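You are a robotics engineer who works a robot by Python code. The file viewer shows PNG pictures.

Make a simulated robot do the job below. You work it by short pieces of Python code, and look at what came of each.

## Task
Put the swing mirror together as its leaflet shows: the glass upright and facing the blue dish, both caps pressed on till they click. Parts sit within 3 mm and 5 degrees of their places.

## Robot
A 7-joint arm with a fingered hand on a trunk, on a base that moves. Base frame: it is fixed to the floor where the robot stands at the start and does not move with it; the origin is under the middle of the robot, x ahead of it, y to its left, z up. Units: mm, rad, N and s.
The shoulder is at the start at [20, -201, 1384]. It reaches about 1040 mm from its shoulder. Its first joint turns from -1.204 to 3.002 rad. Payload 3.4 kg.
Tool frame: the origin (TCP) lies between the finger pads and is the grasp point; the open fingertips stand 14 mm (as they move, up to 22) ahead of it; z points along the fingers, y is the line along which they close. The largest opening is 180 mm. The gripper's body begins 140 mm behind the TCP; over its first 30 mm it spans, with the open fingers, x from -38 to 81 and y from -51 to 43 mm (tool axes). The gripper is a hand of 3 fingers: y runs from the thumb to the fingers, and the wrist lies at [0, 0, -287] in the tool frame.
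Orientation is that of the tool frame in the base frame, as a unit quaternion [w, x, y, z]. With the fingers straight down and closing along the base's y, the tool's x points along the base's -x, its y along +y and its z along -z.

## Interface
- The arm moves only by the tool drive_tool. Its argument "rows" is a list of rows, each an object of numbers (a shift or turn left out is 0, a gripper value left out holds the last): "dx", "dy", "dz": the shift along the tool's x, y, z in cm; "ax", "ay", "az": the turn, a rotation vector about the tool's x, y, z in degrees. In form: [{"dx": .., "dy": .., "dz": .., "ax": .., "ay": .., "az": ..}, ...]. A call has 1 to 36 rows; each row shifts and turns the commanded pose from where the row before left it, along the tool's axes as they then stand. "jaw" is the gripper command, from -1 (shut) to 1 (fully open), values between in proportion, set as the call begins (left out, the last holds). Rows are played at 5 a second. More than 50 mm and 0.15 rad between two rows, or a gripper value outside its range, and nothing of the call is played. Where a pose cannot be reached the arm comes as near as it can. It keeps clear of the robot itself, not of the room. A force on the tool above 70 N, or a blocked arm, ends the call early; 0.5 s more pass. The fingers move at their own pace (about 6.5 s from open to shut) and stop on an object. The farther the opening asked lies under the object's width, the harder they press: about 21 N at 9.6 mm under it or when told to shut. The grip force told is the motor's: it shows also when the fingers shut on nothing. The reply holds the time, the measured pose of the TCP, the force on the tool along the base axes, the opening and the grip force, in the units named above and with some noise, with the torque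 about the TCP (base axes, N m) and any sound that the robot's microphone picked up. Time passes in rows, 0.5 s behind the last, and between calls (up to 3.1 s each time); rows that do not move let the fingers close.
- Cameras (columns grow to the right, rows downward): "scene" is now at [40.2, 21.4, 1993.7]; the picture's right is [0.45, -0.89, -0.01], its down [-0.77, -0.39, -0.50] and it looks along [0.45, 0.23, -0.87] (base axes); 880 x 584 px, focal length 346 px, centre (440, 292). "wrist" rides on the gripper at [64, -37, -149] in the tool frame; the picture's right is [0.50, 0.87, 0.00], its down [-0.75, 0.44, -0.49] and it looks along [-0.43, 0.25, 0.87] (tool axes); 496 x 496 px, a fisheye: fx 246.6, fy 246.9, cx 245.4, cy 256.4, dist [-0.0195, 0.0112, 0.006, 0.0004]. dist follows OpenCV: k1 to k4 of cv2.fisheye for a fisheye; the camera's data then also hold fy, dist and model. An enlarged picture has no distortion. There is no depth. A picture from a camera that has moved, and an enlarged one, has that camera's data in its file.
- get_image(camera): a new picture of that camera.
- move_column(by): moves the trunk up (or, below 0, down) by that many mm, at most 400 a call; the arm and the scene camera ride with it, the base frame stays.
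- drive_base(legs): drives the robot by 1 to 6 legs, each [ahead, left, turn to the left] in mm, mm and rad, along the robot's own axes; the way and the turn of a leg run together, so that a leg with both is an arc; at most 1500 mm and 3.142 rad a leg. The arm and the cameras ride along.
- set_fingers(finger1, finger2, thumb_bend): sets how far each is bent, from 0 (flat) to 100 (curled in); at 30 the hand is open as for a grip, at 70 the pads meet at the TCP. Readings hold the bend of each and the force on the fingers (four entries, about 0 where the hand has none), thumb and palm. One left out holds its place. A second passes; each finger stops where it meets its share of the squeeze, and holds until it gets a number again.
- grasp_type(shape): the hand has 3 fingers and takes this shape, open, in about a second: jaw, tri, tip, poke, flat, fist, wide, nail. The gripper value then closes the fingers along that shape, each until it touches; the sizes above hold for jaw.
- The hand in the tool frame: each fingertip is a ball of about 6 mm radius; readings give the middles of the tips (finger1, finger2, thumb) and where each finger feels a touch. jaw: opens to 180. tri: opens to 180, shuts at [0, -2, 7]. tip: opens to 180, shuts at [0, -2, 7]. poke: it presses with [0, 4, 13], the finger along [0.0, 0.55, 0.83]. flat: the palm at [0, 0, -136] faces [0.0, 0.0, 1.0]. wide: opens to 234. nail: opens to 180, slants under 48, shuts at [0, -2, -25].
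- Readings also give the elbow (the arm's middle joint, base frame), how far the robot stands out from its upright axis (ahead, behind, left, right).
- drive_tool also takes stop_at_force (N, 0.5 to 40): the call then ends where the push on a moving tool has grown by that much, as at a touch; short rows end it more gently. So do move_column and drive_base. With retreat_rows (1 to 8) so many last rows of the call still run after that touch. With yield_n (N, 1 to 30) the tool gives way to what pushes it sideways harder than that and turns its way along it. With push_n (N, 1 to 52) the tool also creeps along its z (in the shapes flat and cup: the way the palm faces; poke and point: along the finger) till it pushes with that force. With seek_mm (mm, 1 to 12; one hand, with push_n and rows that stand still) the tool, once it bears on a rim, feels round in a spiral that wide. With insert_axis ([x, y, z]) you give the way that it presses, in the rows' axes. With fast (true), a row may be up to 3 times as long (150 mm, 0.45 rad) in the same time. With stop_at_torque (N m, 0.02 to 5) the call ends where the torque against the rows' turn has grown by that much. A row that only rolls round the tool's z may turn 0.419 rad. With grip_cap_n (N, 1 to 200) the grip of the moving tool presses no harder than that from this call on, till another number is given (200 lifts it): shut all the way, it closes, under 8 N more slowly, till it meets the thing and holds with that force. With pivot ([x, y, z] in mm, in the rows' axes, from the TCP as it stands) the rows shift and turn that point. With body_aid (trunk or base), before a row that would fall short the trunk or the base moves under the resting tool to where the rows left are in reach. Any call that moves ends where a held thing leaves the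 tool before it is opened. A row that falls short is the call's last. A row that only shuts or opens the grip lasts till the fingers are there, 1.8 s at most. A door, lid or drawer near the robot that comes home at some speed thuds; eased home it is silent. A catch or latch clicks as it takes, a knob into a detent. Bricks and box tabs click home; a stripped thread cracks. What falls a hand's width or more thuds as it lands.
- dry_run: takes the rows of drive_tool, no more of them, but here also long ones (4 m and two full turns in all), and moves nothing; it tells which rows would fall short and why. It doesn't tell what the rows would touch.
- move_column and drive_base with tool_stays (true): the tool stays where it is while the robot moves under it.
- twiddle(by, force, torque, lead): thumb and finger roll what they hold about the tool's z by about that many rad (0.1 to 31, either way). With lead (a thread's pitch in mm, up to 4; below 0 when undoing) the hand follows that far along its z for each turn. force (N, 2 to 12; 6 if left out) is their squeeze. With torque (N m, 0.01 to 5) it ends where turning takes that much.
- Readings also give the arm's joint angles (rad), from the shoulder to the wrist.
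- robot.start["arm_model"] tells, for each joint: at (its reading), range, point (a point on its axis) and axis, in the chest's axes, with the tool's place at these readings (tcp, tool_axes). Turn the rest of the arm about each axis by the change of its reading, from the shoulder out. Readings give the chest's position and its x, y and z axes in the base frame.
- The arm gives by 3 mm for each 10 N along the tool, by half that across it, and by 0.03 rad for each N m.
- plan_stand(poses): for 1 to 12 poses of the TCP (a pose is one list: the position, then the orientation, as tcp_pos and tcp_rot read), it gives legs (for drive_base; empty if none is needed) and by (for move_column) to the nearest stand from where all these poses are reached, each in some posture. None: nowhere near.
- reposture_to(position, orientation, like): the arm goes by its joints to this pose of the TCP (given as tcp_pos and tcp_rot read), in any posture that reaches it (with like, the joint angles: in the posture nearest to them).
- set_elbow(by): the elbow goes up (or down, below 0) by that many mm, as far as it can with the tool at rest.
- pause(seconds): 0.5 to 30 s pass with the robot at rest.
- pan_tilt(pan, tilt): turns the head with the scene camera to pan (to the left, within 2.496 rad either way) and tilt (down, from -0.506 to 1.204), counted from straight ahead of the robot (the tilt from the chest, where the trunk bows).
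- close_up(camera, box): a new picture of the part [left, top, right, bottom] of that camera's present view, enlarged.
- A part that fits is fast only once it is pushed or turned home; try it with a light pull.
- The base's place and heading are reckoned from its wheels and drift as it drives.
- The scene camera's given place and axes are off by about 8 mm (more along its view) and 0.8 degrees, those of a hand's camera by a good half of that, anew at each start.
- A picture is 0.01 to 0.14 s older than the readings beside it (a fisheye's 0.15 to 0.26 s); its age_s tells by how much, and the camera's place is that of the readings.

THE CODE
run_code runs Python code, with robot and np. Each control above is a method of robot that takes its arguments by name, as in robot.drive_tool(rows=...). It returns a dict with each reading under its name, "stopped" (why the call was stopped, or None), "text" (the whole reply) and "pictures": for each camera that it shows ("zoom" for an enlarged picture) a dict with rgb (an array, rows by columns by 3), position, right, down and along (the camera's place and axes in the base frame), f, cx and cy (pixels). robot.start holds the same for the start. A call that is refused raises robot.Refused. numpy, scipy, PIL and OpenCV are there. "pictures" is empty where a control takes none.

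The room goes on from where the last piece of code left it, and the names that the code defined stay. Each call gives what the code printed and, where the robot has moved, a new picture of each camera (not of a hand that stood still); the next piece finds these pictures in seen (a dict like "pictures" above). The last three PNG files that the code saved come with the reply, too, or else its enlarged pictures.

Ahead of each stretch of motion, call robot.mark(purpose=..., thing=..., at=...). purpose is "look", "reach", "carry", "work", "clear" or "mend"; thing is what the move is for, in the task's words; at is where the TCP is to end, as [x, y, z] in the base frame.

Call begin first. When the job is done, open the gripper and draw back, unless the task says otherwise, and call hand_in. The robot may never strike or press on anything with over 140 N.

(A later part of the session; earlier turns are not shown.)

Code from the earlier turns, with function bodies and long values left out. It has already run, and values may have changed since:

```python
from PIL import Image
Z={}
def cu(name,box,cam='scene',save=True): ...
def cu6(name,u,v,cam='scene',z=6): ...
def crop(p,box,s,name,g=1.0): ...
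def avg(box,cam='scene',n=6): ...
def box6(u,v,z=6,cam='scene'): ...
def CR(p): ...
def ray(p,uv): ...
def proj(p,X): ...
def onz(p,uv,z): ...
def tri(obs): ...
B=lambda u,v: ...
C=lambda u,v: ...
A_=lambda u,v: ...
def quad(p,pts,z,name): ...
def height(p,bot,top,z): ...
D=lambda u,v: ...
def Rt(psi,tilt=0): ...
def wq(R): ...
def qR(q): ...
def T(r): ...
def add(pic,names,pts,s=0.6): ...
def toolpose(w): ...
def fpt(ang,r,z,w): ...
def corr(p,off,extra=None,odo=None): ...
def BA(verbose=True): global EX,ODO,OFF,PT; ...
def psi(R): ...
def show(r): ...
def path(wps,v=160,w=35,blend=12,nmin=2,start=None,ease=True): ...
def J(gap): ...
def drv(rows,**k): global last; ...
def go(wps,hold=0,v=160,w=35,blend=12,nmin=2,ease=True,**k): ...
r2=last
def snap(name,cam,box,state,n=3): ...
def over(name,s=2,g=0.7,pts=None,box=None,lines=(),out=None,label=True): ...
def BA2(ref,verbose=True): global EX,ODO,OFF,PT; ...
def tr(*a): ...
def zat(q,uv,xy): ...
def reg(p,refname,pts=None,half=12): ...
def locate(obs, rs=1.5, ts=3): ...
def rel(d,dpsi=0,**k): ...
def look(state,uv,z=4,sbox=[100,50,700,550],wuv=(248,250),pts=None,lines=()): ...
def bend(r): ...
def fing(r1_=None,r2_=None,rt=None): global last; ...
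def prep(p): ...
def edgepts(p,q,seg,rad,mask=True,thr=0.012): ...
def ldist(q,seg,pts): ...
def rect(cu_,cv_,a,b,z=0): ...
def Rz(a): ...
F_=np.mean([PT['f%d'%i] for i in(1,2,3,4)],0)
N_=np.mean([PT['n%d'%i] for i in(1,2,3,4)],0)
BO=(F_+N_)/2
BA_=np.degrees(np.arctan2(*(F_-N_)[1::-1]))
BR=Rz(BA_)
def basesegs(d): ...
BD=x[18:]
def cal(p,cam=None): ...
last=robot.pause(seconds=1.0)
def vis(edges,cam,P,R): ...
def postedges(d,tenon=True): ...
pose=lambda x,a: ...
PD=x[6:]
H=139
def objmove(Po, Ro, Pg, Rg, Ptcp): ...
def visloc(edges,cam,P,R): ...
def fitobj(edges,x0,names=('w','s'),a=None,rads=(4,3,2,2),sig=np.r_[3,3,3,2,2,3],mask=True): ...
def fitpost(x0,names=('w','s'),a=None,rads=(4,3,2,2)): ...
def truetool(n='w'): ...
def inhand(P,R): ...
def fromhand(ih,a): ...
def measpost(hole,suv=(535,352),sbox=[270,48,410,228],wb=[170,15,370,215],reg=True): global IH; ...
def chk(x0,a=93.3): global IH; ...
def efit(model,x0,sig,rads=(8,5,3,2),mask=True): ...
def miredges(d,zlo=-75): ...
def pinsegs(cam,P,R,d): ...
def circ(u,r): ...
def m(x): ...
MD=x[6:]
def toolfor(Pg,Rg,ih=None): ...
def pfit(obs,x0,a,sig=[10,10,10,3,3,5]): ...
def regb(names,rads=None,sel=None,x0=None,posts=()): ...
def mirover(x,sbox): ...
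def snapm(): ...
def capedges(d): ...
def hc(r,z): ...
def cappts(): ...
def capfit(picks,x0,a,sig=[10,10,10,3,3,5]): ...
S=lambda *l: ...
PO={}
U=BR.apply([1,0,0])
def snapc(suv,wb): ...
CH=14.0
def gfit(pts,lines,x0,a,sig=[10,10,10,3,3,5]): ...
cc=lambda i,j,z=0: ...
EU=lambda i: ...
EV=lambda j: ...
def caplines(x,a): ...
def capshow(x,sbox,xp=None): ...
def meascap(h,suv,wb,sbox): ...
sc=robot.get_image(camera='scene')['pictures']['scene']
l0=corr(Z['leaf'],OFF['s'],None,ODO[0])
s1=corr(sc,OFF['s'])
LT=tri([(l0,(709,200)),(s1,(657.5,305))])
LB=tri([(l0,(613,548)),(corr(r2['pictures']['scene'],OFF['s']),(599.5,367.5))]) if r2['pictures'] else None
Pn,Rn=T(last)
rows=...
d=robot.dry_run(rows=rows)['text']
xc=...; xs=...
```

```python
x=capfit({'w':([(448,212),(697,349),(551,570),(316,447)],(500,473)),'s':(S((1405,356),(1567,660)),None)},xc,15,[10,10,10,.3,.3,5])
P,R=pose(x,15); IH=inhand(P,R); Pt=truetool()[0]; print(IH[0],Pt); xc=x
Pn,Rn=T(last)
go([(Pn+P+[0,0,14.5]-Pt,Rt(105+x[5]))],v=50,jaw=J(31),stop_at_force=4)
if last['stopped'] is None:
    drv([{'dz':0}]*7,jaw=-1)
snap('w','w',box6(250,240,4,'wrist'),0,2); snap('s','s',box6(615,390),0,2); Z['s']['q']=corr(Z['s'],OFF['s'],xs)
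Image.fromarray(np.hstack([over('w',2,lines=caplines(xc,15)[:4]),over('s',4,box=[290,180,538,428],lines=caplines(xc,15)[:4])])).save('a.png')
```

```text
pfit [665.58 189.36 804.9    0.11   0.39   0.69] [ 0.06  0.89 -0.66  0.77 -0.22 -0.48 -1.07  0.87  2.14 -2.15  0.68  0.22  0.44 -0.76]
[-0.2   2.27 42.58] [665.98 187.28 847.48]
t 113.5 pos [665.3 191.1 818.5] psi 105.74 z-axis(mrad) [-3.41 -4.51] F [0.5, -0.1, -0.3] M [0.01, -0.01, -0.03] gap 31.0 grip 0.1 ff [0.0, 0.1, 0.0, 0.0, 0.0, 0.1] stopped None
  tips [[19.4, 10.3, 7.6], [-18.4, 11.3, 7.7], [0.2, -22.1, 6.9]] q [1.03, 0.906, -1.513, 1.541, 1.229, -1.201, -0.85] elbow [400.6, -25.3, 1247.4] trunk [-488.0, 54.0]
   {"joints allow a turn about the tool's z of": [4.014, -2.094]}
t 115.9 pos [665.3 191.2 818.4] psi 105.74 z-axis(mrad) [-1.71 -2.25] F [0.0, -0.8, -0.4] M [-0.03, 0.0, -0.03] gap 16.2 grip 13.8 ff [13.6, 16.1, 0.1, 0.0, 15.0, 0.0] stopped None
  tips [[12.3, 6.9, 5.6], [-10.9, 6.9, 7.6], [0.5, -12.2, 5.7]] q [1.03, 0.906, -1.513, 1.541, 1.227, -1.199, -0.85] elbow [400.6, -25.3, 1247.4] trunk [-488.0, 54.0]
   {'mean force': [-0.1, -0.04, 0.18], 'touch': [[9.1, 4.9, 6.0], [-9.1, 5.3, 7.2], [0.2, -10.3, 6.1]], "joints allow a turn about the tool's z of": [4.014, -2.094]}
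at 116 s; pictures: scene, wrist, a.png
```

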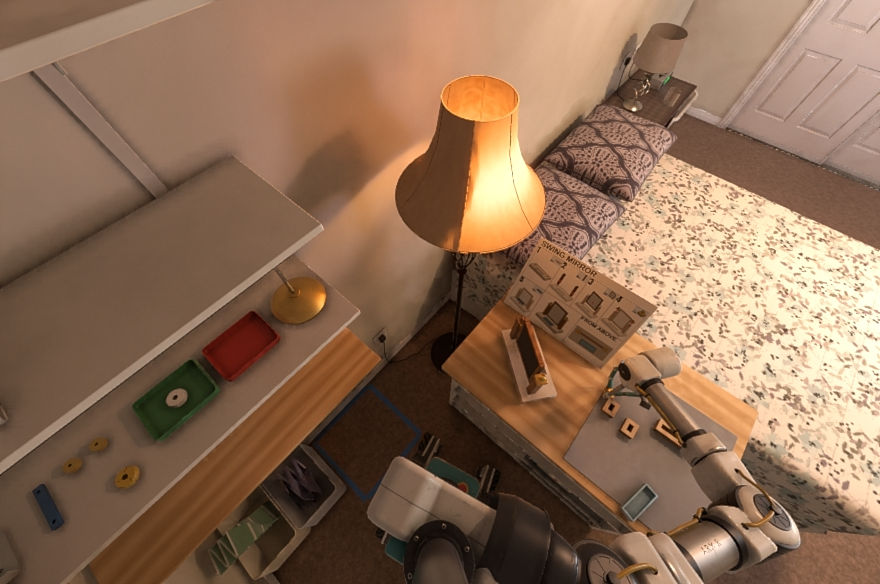

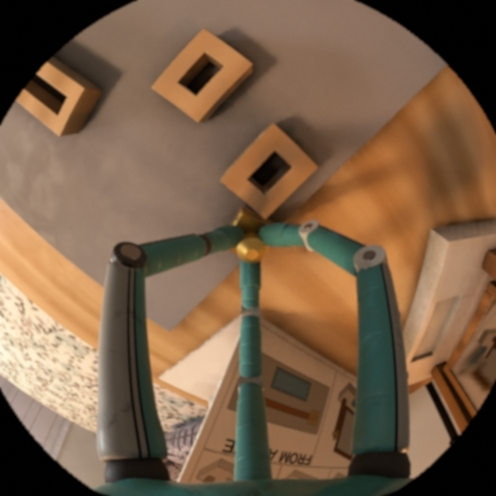

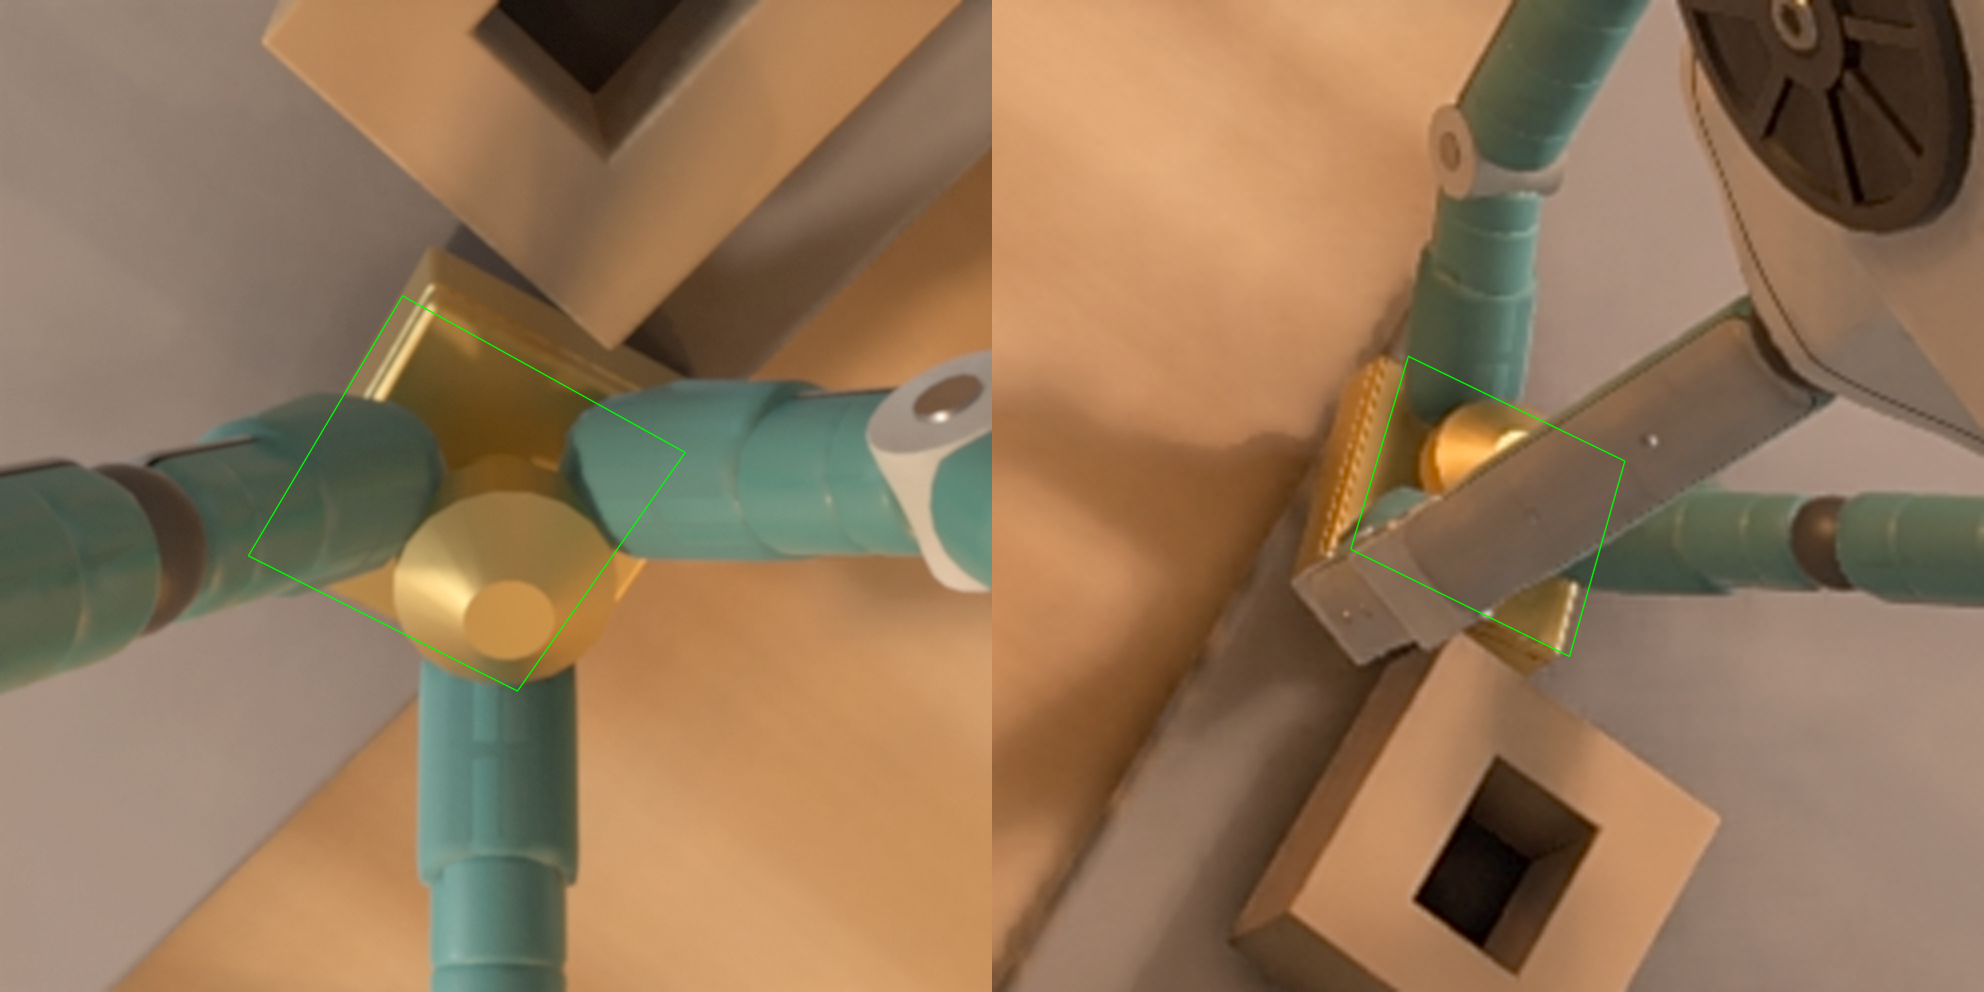

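```python
x,_=fitobj(postedges(PD),np.r_[F_,0,0,0],names=('sb',),rads=(3,2,2),sig=np.r_[1,1,.05,1,1,3]); PO['f']=x
Pn,Rn=T(last); hv=F_+[0,0,139+28+8]+5*U
rows=path([(Pn+[2,0,45],None),([640,310,1035],Rt(165)),(hv+[0,0,68]+2*U,Rt(234.8)),(hv,None)],v=140,w=40,blend=8)
d=robot.dry_run(rows=rows)['text']; print(len(rows),d)
if d.startswith('every'):
    robot.mark(purpose='carry',thing='second cap',at=[593,550,970])
    drv(rows+[{'dz':0}]*3)
    snapc((540,352),[130,100,370,340])
    regb(['s'],sel=range(8)); regb(['w','wB'],sel=range(8),rads=(8,5,3,2,2))
    pl=lambda n:vis(postedges(PD),cal(Z[n]),*pose(PO['f'],BA_))
    Image.fromarray(np.hstack([over('w',2,lines=pl('w'))[:990],over('s',5,box=[270,10,468,208])])).save('a.png')
    over('wB',2.5,lines=basesegs(BD)[:8],out='b')
```

```text
n 72 median px 0.23 inl 0.93 sd [0.27 0.13 0.03 0.09 0.12 0.38]
obj [592.53 549.78 813.59   0.07   0.17  -0.4 ]
23 every row is in reach
fingertips at the last pose, as now bent (base frame): [[600.0, 541.0, 984.0], [581.0, 554.0, 983.0], [601.0, 563.0, 984.0]]
t 121.2 pos [595.1 553.6 989.8] psi -125.28 z-axis(mrad) [-0.78 10.74] F [0.3, -0.3, -0.3] M [0.02, 0.01, 0.0] gap 15.6 grip 14.9 ff [12.7, 16.3, 0.0, 0.0, 18.8, 0.0] stopped None
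  tips [[10.3, 7.4, 6.2], [-10.9, 6.9, 7.6], [0.5, -12.2, 5.7]] q [1.365, 0.314, -1.559, 1.543, 1.37, -1.508, -2.56] elbow [477.1, 203.0, 1307.3] trunk [-488.0, 54.0]
   {'mean force': [0.03, 0.14, -0.38], 'touch': [[9.1, 6.0, 5.7], [-10.1, 5.1, 7.2], [0.4, -10.0, 7.3]], "joints allow a turn about the tool's z of": [5.76, -0.349]}
  n 113 median px 0.25 inl 0.93 sd [0.58 0.54 0.52 0.68 0.74 0.52]
reg ['s'] [-0.4   0.1   1.77 -0.58 -0.79  0.61]
  n 175 median px 0.49 inl 0.86 sd [1.61 1.81 0.78 0.6  0.54 0.33]
reg ['w', 'wB'] [-1.94  0.32 -1.1  -1.48 -0.01  1.7 ]
at 121 s; pictures: scene, wrist, a.png, b.png
```

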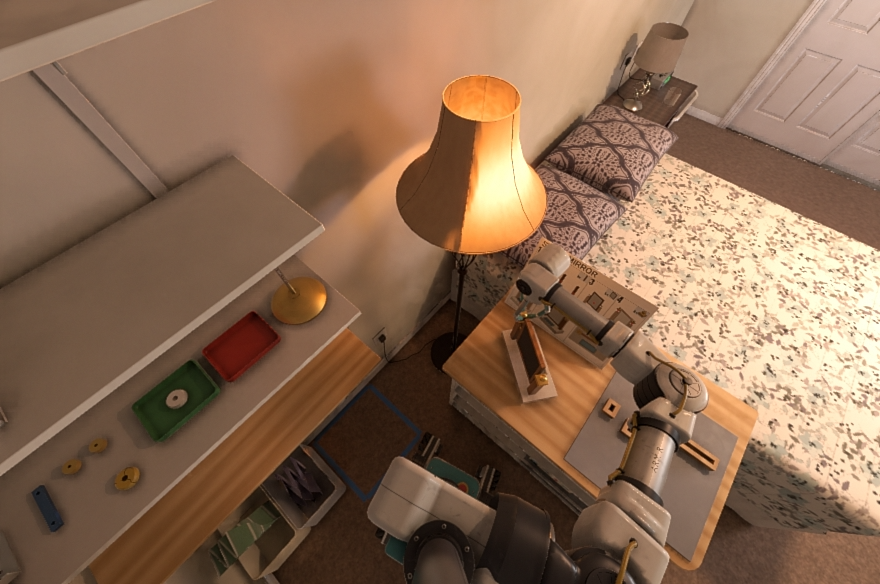

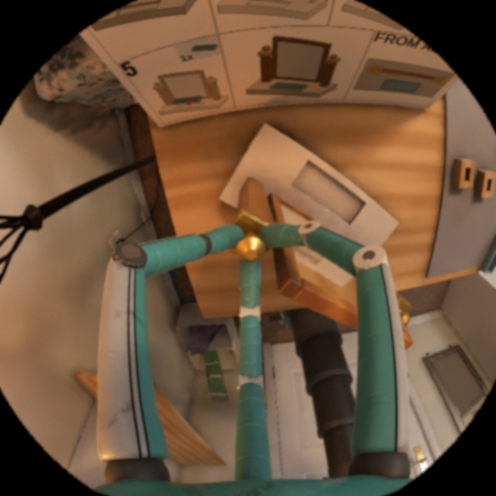

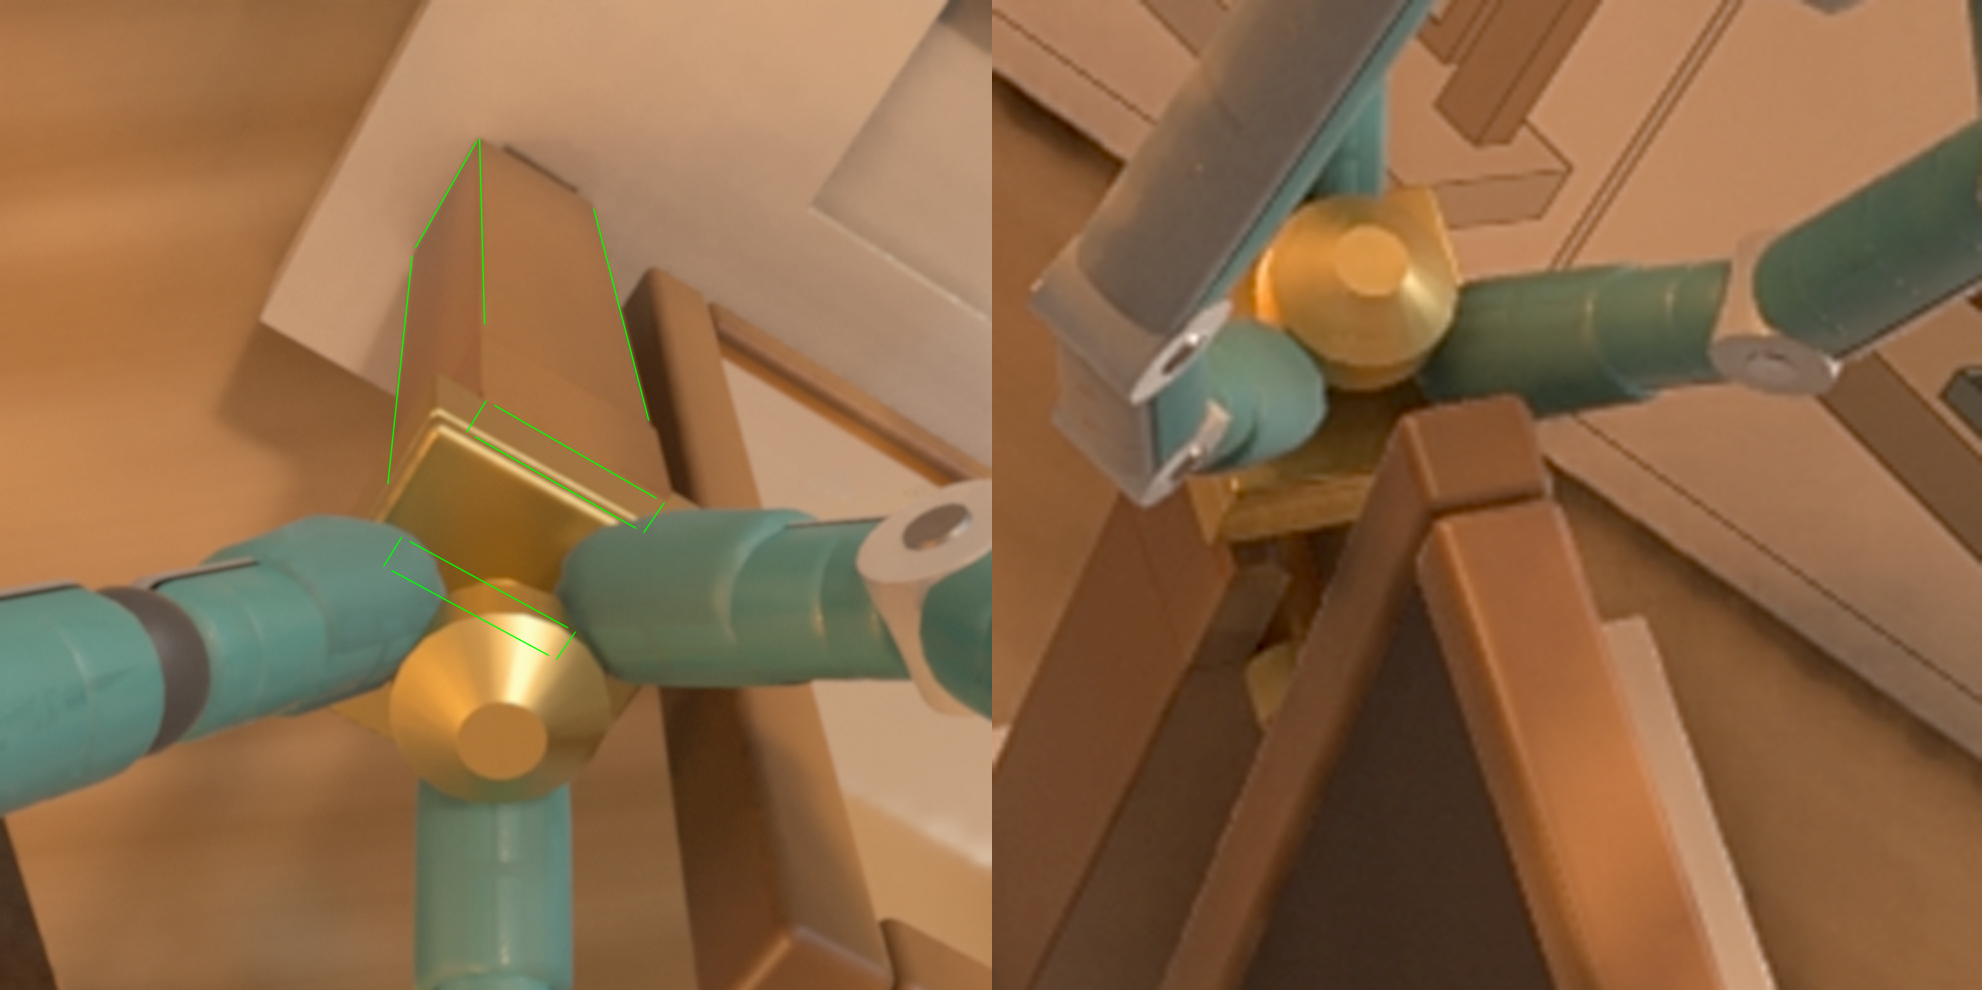

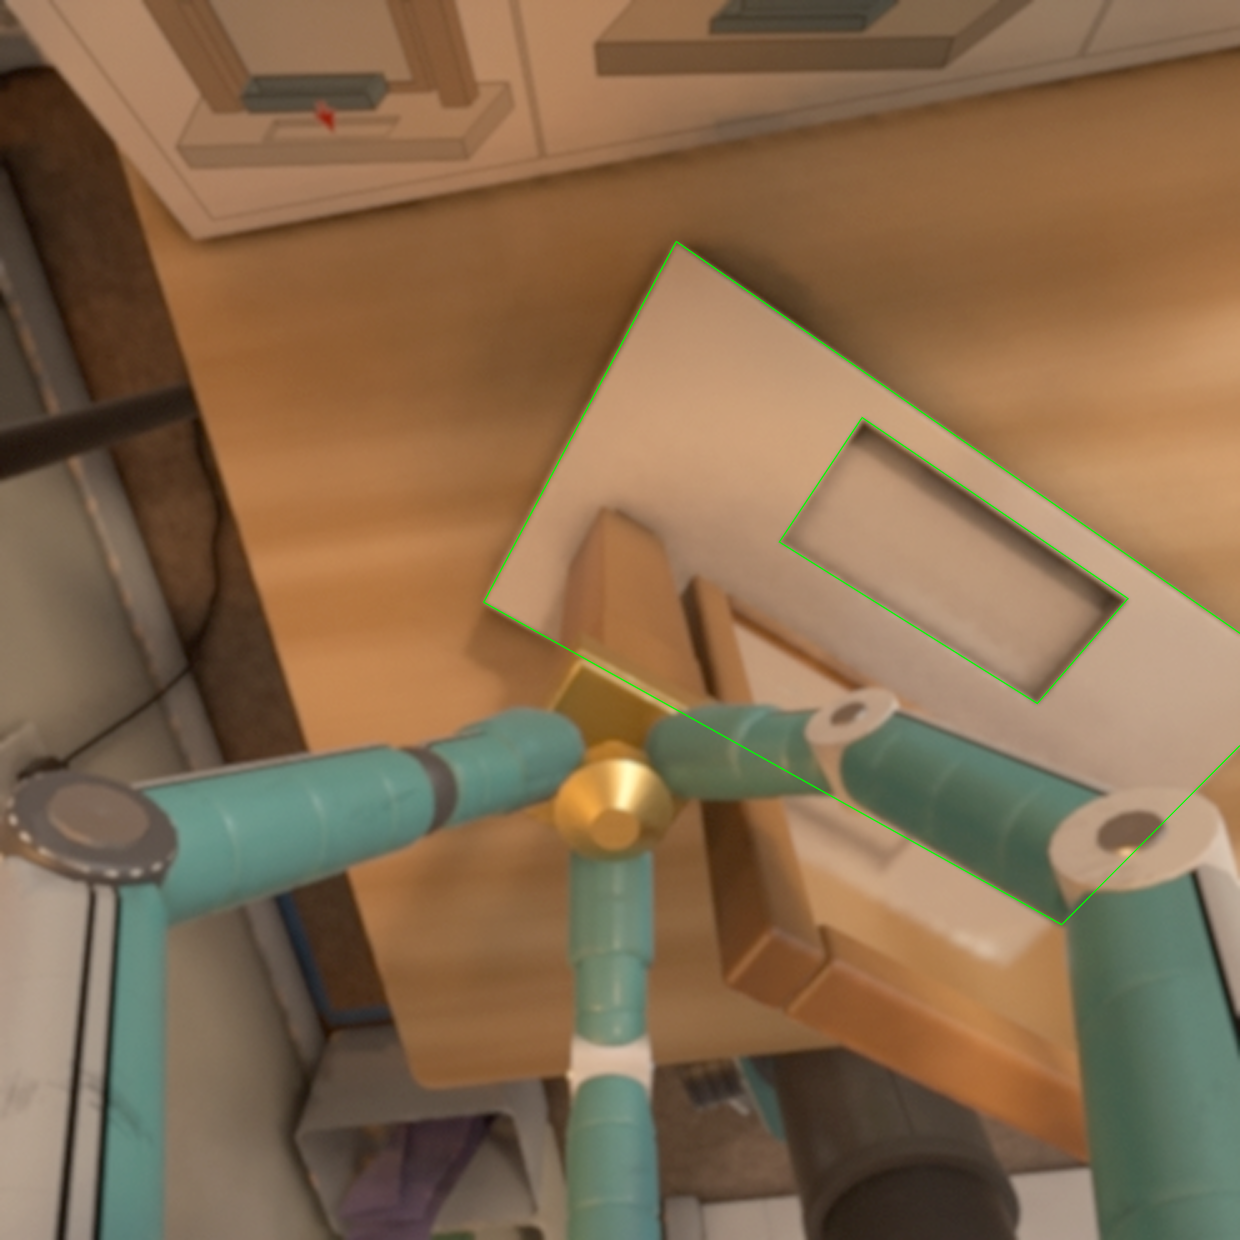

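```python
WP=[('w',cc(1,-1),(441,427)),('w',cc(1,-1,-CH),(441,375)),('w',(0,0,18),(502,740))]
WL=[('w',EV(-1),[(614,524)]),('w',EU(1),[(384,519)]),('w',EV(1),[(330,710),(392,739)]),('w',EU(-1),[(641,688),(603,741)])]
SP=[('s',(0,0,18),(378,260)),('s',cc(1,-1),(441,186)),('s',cc(-1,1,-CH),(217,544)),('s',cc(-1,1),(242,485))]
x0=np.r_[F_+[0,0,163],0,0,0]
gfit(WP,WL,x0,BA_,[10,10,1,10,10,10]); gfit(SP,[],x0,BA_,[10,10,1,10,10,10])
x=gfit(WP+SP,WL,x0,BA_,[10,10,10,10,10,10])
P,R=pose(x,BA_); IH=inhand(P,R); print('in hand',IH[0],'mouth - post top',BR.inv().apply(P+R.apply([0,0,-CH])-F_-[0,0,H]))
capshow(x,(270,10))
```

```text
gfit [593.94 552.7  979.3    0.58  -3.63  -0.73] [-0.16  2.08 -0.29 -0.77  0.24 -2.11 -1.32 -0.45  0.85  0.15 -0.46  0.42]
gfit [594.78 552.88 976.67  -0.52  -0.23  -1.22] [-0.27  0.23 -0.23  0.5   0.24 -0.71  0.26  0.02]
gfit [593.87 552.71 979.24   0.56  -3.23  -0.83] [ 0.01  1.95 -0.06 -0.38  0.1  -2.53 -0.62  0.95  0.25 -1.44  0.67 -1.6   0.26  0.33 -1.45 -0.49  0.67 -0.15 -0.62  0.24]
in hand [ 0.68  0.46 11.03] mouth - post top [ 3.88  0.24 12.67]
at 121 s; pictures: a.png
```

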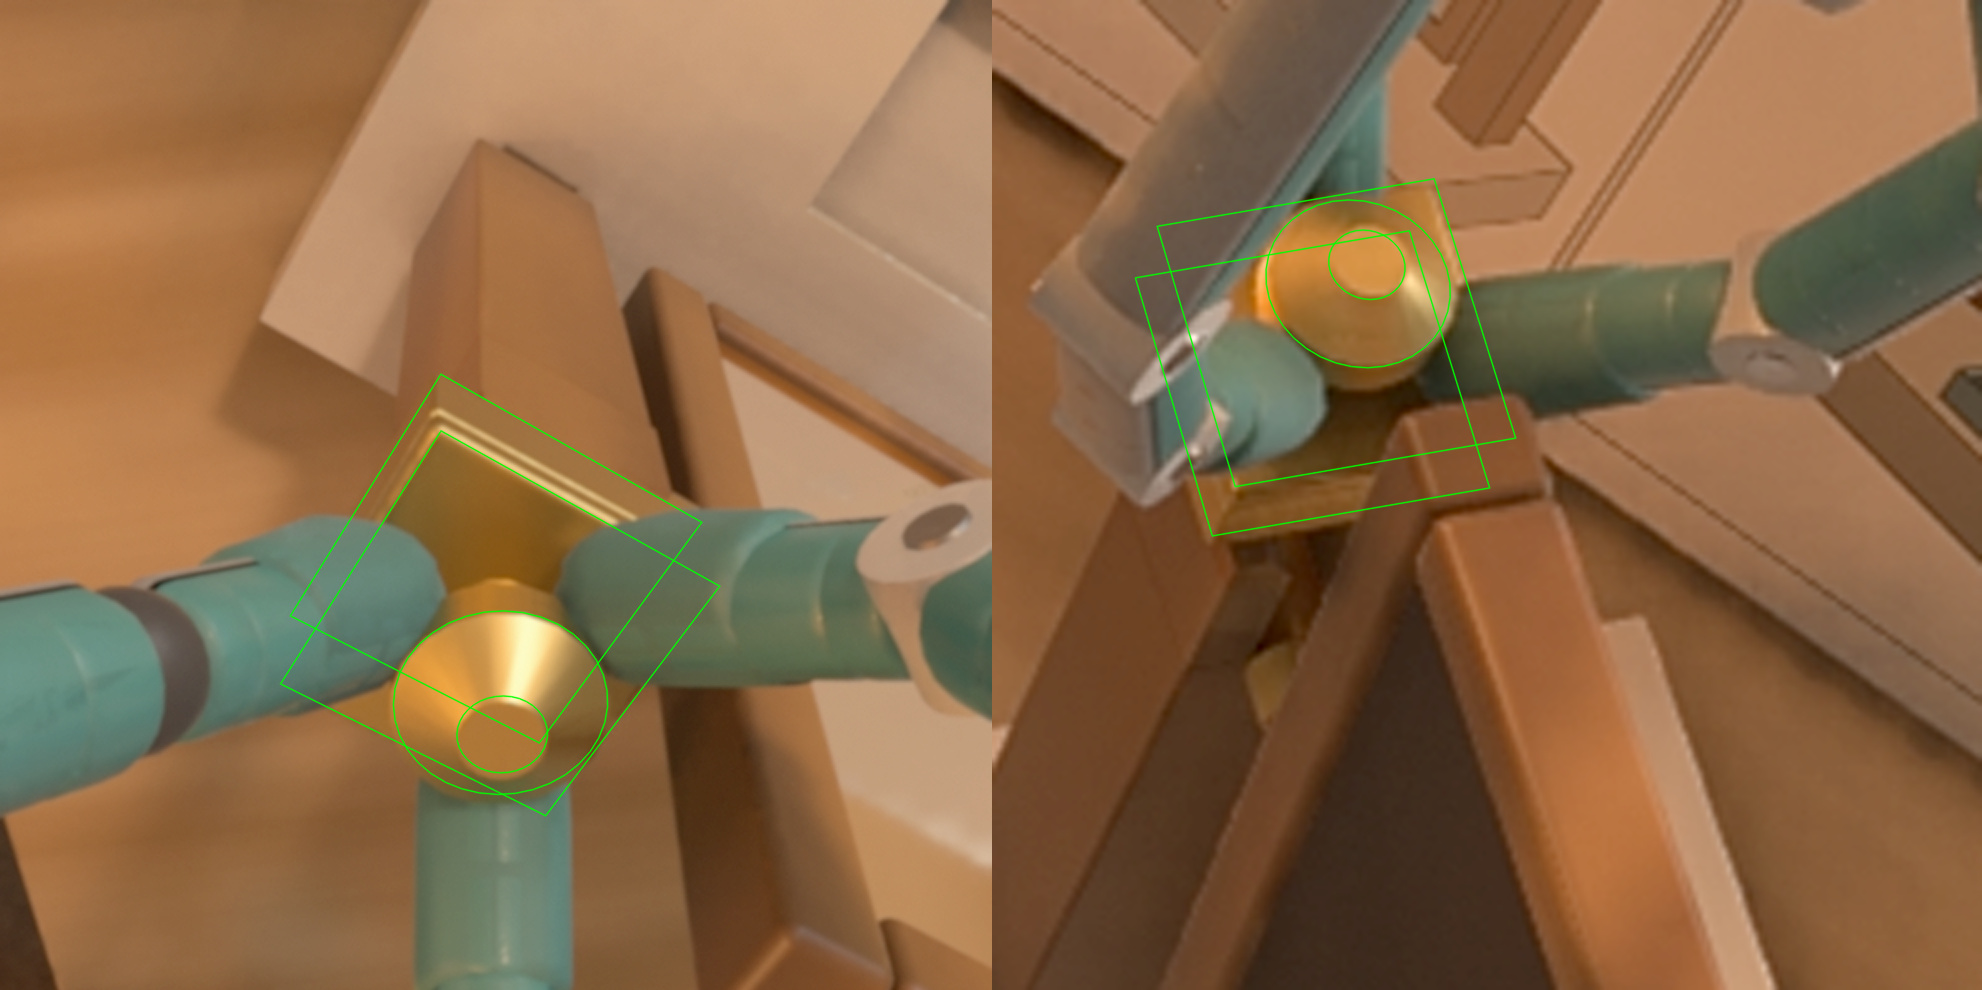

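```python
x=np.r_[593.9,552.7,979.1,0.1,-2.0,-0.9]; P,R=pose(x,BA_); IH=inhand(P,R); Pt=truetool()[0]
go([objmove(P,R,F_+[0.3,0,H+CH+2.5],BR,Pt)],v=25,w=6,hold=3)
x,e=meascap(F_,(540,352),[130,100,370,340],(270,20))
```

```text
t 122.9 pos [593.1 550.6 980.2] psi -124.06 z-axis(mrad) [-36.17   4.81] F [-0.2, 0.1, 0.1] M [-0.01, -0.01, 0.0] gap 16.0 grip 14.5 ff [13.0, 16.7, 0.1, 0.1, 19.0, 0.0] stopped None
  tips [[10.3, 7.4, 6.2], [-10.9, 6.9, 7.6], [0.5, -12.2, 5.7]] q [1.353, 0.311, -1.553, 1.508, 1.396, -1.508, -2.613] elbow [477.1, 203.5, 1303.0] trunk [-488.0, 54.0]
   {'mean force': [0.19, -0.01, -0.54], 'touch': [[9.3, 4.3, 4.7], [-9.1, 5.3, 6.8], [1.2, -10.6, 7.4]], "joints allow a turn about the tool's z of": [5.934, -0.349]}
  n 119 median px 0.25 inl 0.90 sd [0.58 0.54 0.52 0.68 0.74 0.52]
reg ['s'] [-0.43  0.12  1.7  -0.6  -0.67  0.52]
  n 173 median px 0.50 inl 0.77 sd [1.57 1.82 0.81 0.58 0.52 0.34]
reg ['w', 'wB'] [-1.27 -0.11 -1.25 -1.46 -0.52  2.14]
  n 125 median px 0.25 inl 0.95 sd [0.12 0.06 0.07 0.04 0.13 0.15]
obj [592.6  549.67 813.59   0.01   0.41  -0.26]
cap [592.34 549.6  970.11  -0.1    0.27   0.22] mouth - post top: xyz [-1.32 -0.08  3.53] uv [-0.83  1.03  3.53]
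at 123 s; pictures: scene, wrist, a.png
```

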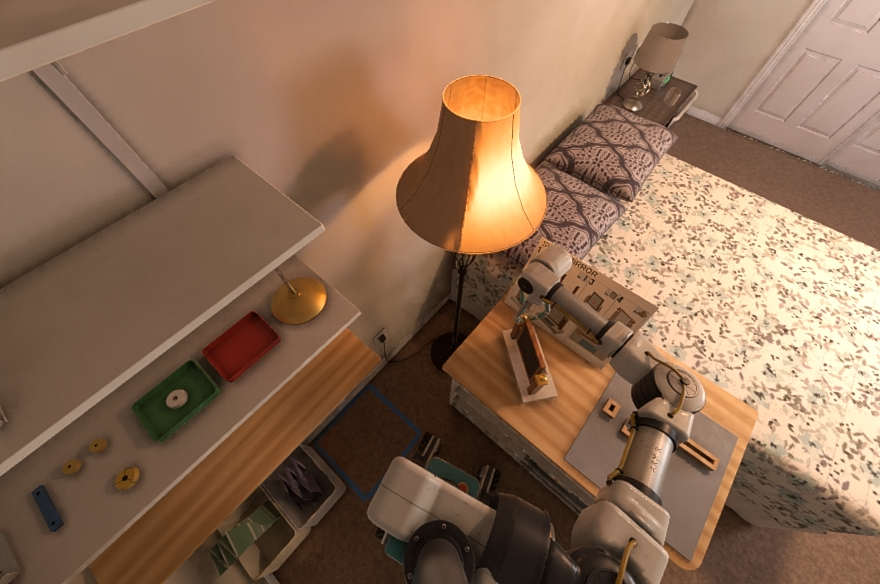

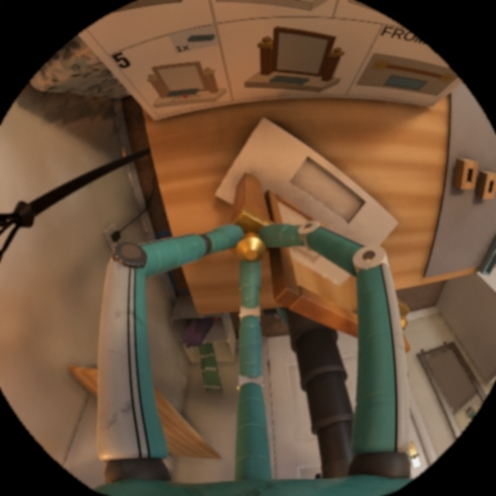

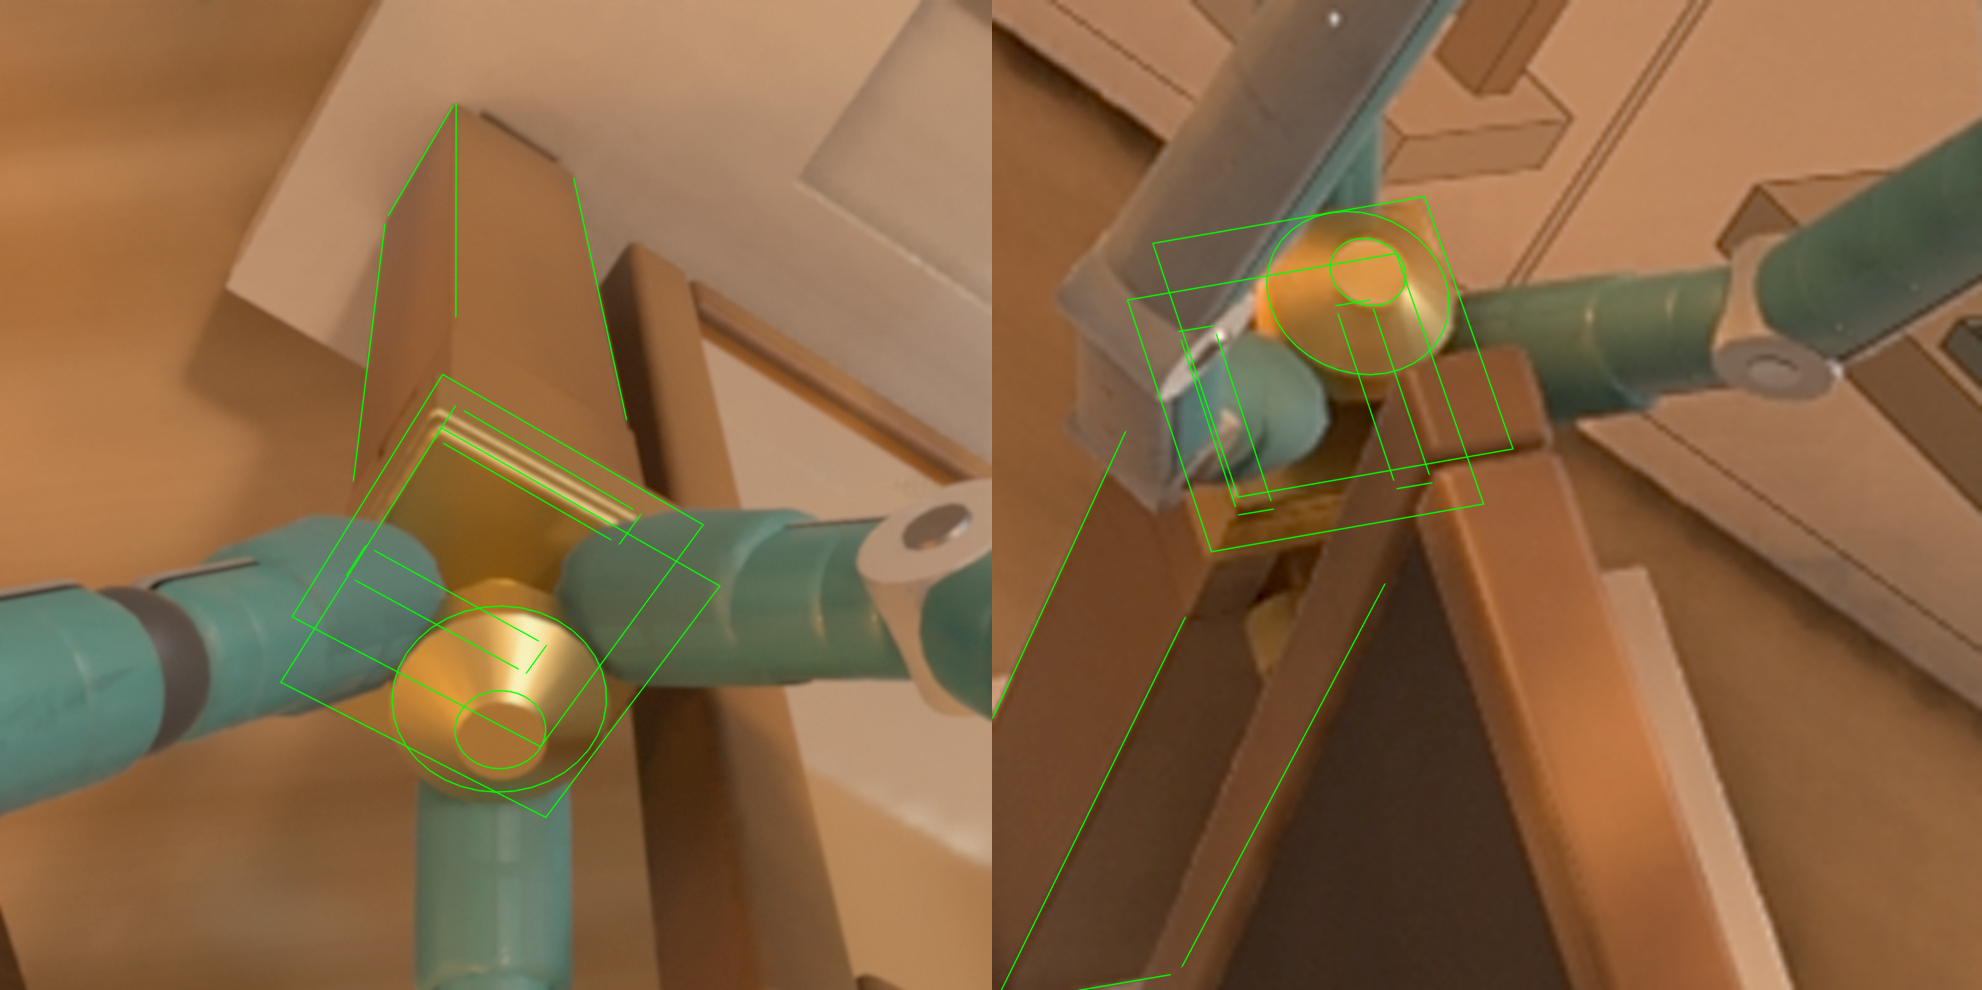

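```python
Pn,Rn=T(last)
print(Pn,psi(Rn))
robot.mark(purpose='carry',thing='second cap',at=[float(v) for v in Pn+[1.0,0,-15.5]])
rows=path([(Pn+[1.0,0,0],None)],v=20,nmin=1,ease=False)+path([(Pn+[0,0,-15.5],None)],v=10,ease=False)
print(rows)
r=drv(rows,stop_at_force=5)
print(last['text'])
```

```text
[593.1 550.6 980.2] -124.06383171182415
[{'dx': 0.08276743344285376, 'dy': -0.056004191505402354, 'dz': -0.0036169731971627344, 'ax': 0.0, 'ay': 0.0, 'az': 0.0}, {'dx': 0.006326740944568541, 'dy': -0.0031546527509753847, 'dz': 0.1936209777246285, 'ax': 0.0, 'ay': 0.0, 'az': 0.0}, {'dx': 0.006326740944568541, 'dy': -0.0031546527509753847, 'dz': 0.1936209777246285, 'ax': 0.0, 'ay': 0.0, 'az': 0.0}, {'dx': 0.006326740944568541, 'dy': -0.0031546527509753847, 'dz': 0.1936209777246285, 'ax': 0.0, 'ay': 0.0, 'az': 0.0}, {'dx': 0.006326740944568541, 'dy': -0.0031546527509753847, 'dz': 0.1936209777246285, 'ax': 0.0, 'ay': 0.0, 'az': 0.0}, {'dx': 0.006326740944568541, 'dy': -0.0031546527509753847, 'dz': 0.1936209777246285, 'ax': 0.0, 'ay': 0.0, 'az': 0.0}, {'dx': 0.006326740944568541, 'dy': -0.0031546527509753847, 'dz': 0.1936209777246285, 'ax': 0.0, 'ay': 0.0, 'az': 0.0}, {'dx': 0.006326740944568541, 'dy': -0.0031546527509753847, 'dz': 0.1936209777246285, 'ax': 0.0, 'ay': 0.0, 'az': 0.0}, {'dx': 0.006326740944568541, 'dy': -0.0031546527509753847, 'dz': 0.1936209777246285, 'ax': 0.0, 'ay': 0.0, 'az': 0.0}]
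t 125.5 pos [595.  550.3 967.3] psi -124.17 z-axis(mrad) [-38.06   5.43] F [-0.5, -0.5, -0.4] M [0.01, 0.03, -0.01] gap 16.0 grip 20.4 ff [20.0, 24.5, 0.1, 0.0, 22.3, 0.1] stopped stopped in row 9: the force on the tool changed by as much as was asked; the commanded pose now lies on the row's line, as far along as the tool got
  tips [[10.3, 7.4, 6.2], [-10.9, 6.9, 7.6], [0.5, -12.2, 5.7]] q [1.335, 0.305, -1.559, 1.489, 1.384, -1.494, -2.625] elbow [476.1, 206.3, 1295.2] trunk [-488.0, 55.0]
   {'touch': [[8.9, 4.9, 6.6], [-8.8, 5.7, 7.8], [0.9, -10.0, 6.0]], "joints allow a turn about the tool's z of": [5.934, -0.349], 'heard': 'snap', 'stopped in row 9': "the force on the tool changed by as much as was asked; the commanded pose now lies on the row's line, as far along as the tool got"}
time_s: 125.5
tcp_pos: [595.0, 550.3, 967.3]
tcp_rot: [0.003, 0.956, -0.294, -0.019]
wrist_force: [-0.5, -0.5, -0.4]
ft_torque: [0.01, 0.03, -0.01]
finger_gap: 16.0
gripper_force: 20.4
shape: jaw
bend: [67.0, 67.0, 67.0]
finger forces: [20.0, 24.5, 0.1, 0.0, 22.3, 0.1]
fingertips: [[10.3, 7.4, 6.2], [-10.9, 6.9, 7.6], [0.5, -12.2, 5.7]]
touch: [[8.9, 4.9, 6.6], [-8.8, 5.7, 7.8], [0.9, -10.0, 6.0]]
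joint angles: [1.335, 0.305, -1.559, 1.489, 1.384, -1.494, -2.625]
elbow: [476.1, 206.3, 1295.2]
joints allow a turn about the tool's z of: [5.934, -0.349]
trunk travel left (down, up): [-488.0, 55.0]
robot x, y, heading: [21.0, 363.6, 0.303]
stands out: [703.0, 259.0, 256.0, 357.0]
chest position: [27.9, 361.1, 1381.6]
chest axes: [[0.9541, 0.2996, -0.0051], [-0.2996, 0.9541, 0.0025], [0.0056, -0.0008, 1.0]]
head pan, tilt: [0.464, 1.045]
heard: snap
stopped in row 9: the force on the tool changed by as much as was asked; the commanded pose now lies on the row's line, as far along as the tool got
at 126 s; pictures: scene, wrist
```

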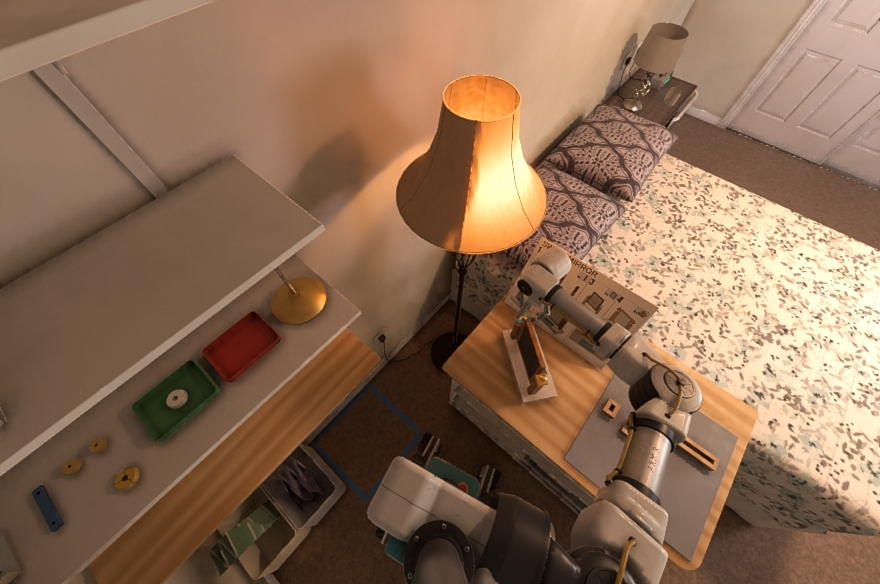

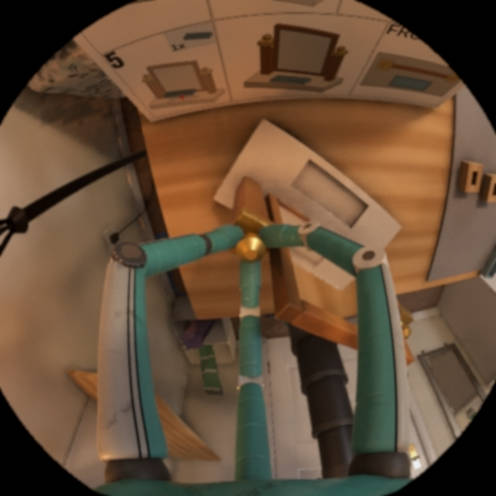

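```python
meascap(F_,(540,352),[130,100,370,340],(270,20))
```

```text
  n 115 median px 0.25 inl 0.95 sd [0.58 0.54 0.53 0.68 0.74 0.52]
reg ['s'] [-0.36  0.14  1.74 -0.56 -0.66  0.55]
  n 164 median px 0.48 inl 0.90 sd [1.59 1.85 0.77 0.57 0.51 0.31]
reg ['w', 'wB'] [-0.72  0.15 -0.84 -1.09 -0.45  1.41]
  n 129 median px 0.25 inl 0.88 sd [0.12 0.06 0.07 0.05 0.15 0.14]
obj [592.98 549.5  813.59   0.23   0.6    0.19]
cap [594.53 548.72 958.03  -0.07   0.37   0.17] mouth - post top: xyz [-0.01 -0.24 -8.55] uv [-0.2  -0.13 -8.55]
at 126 s; pictures: a.png
```

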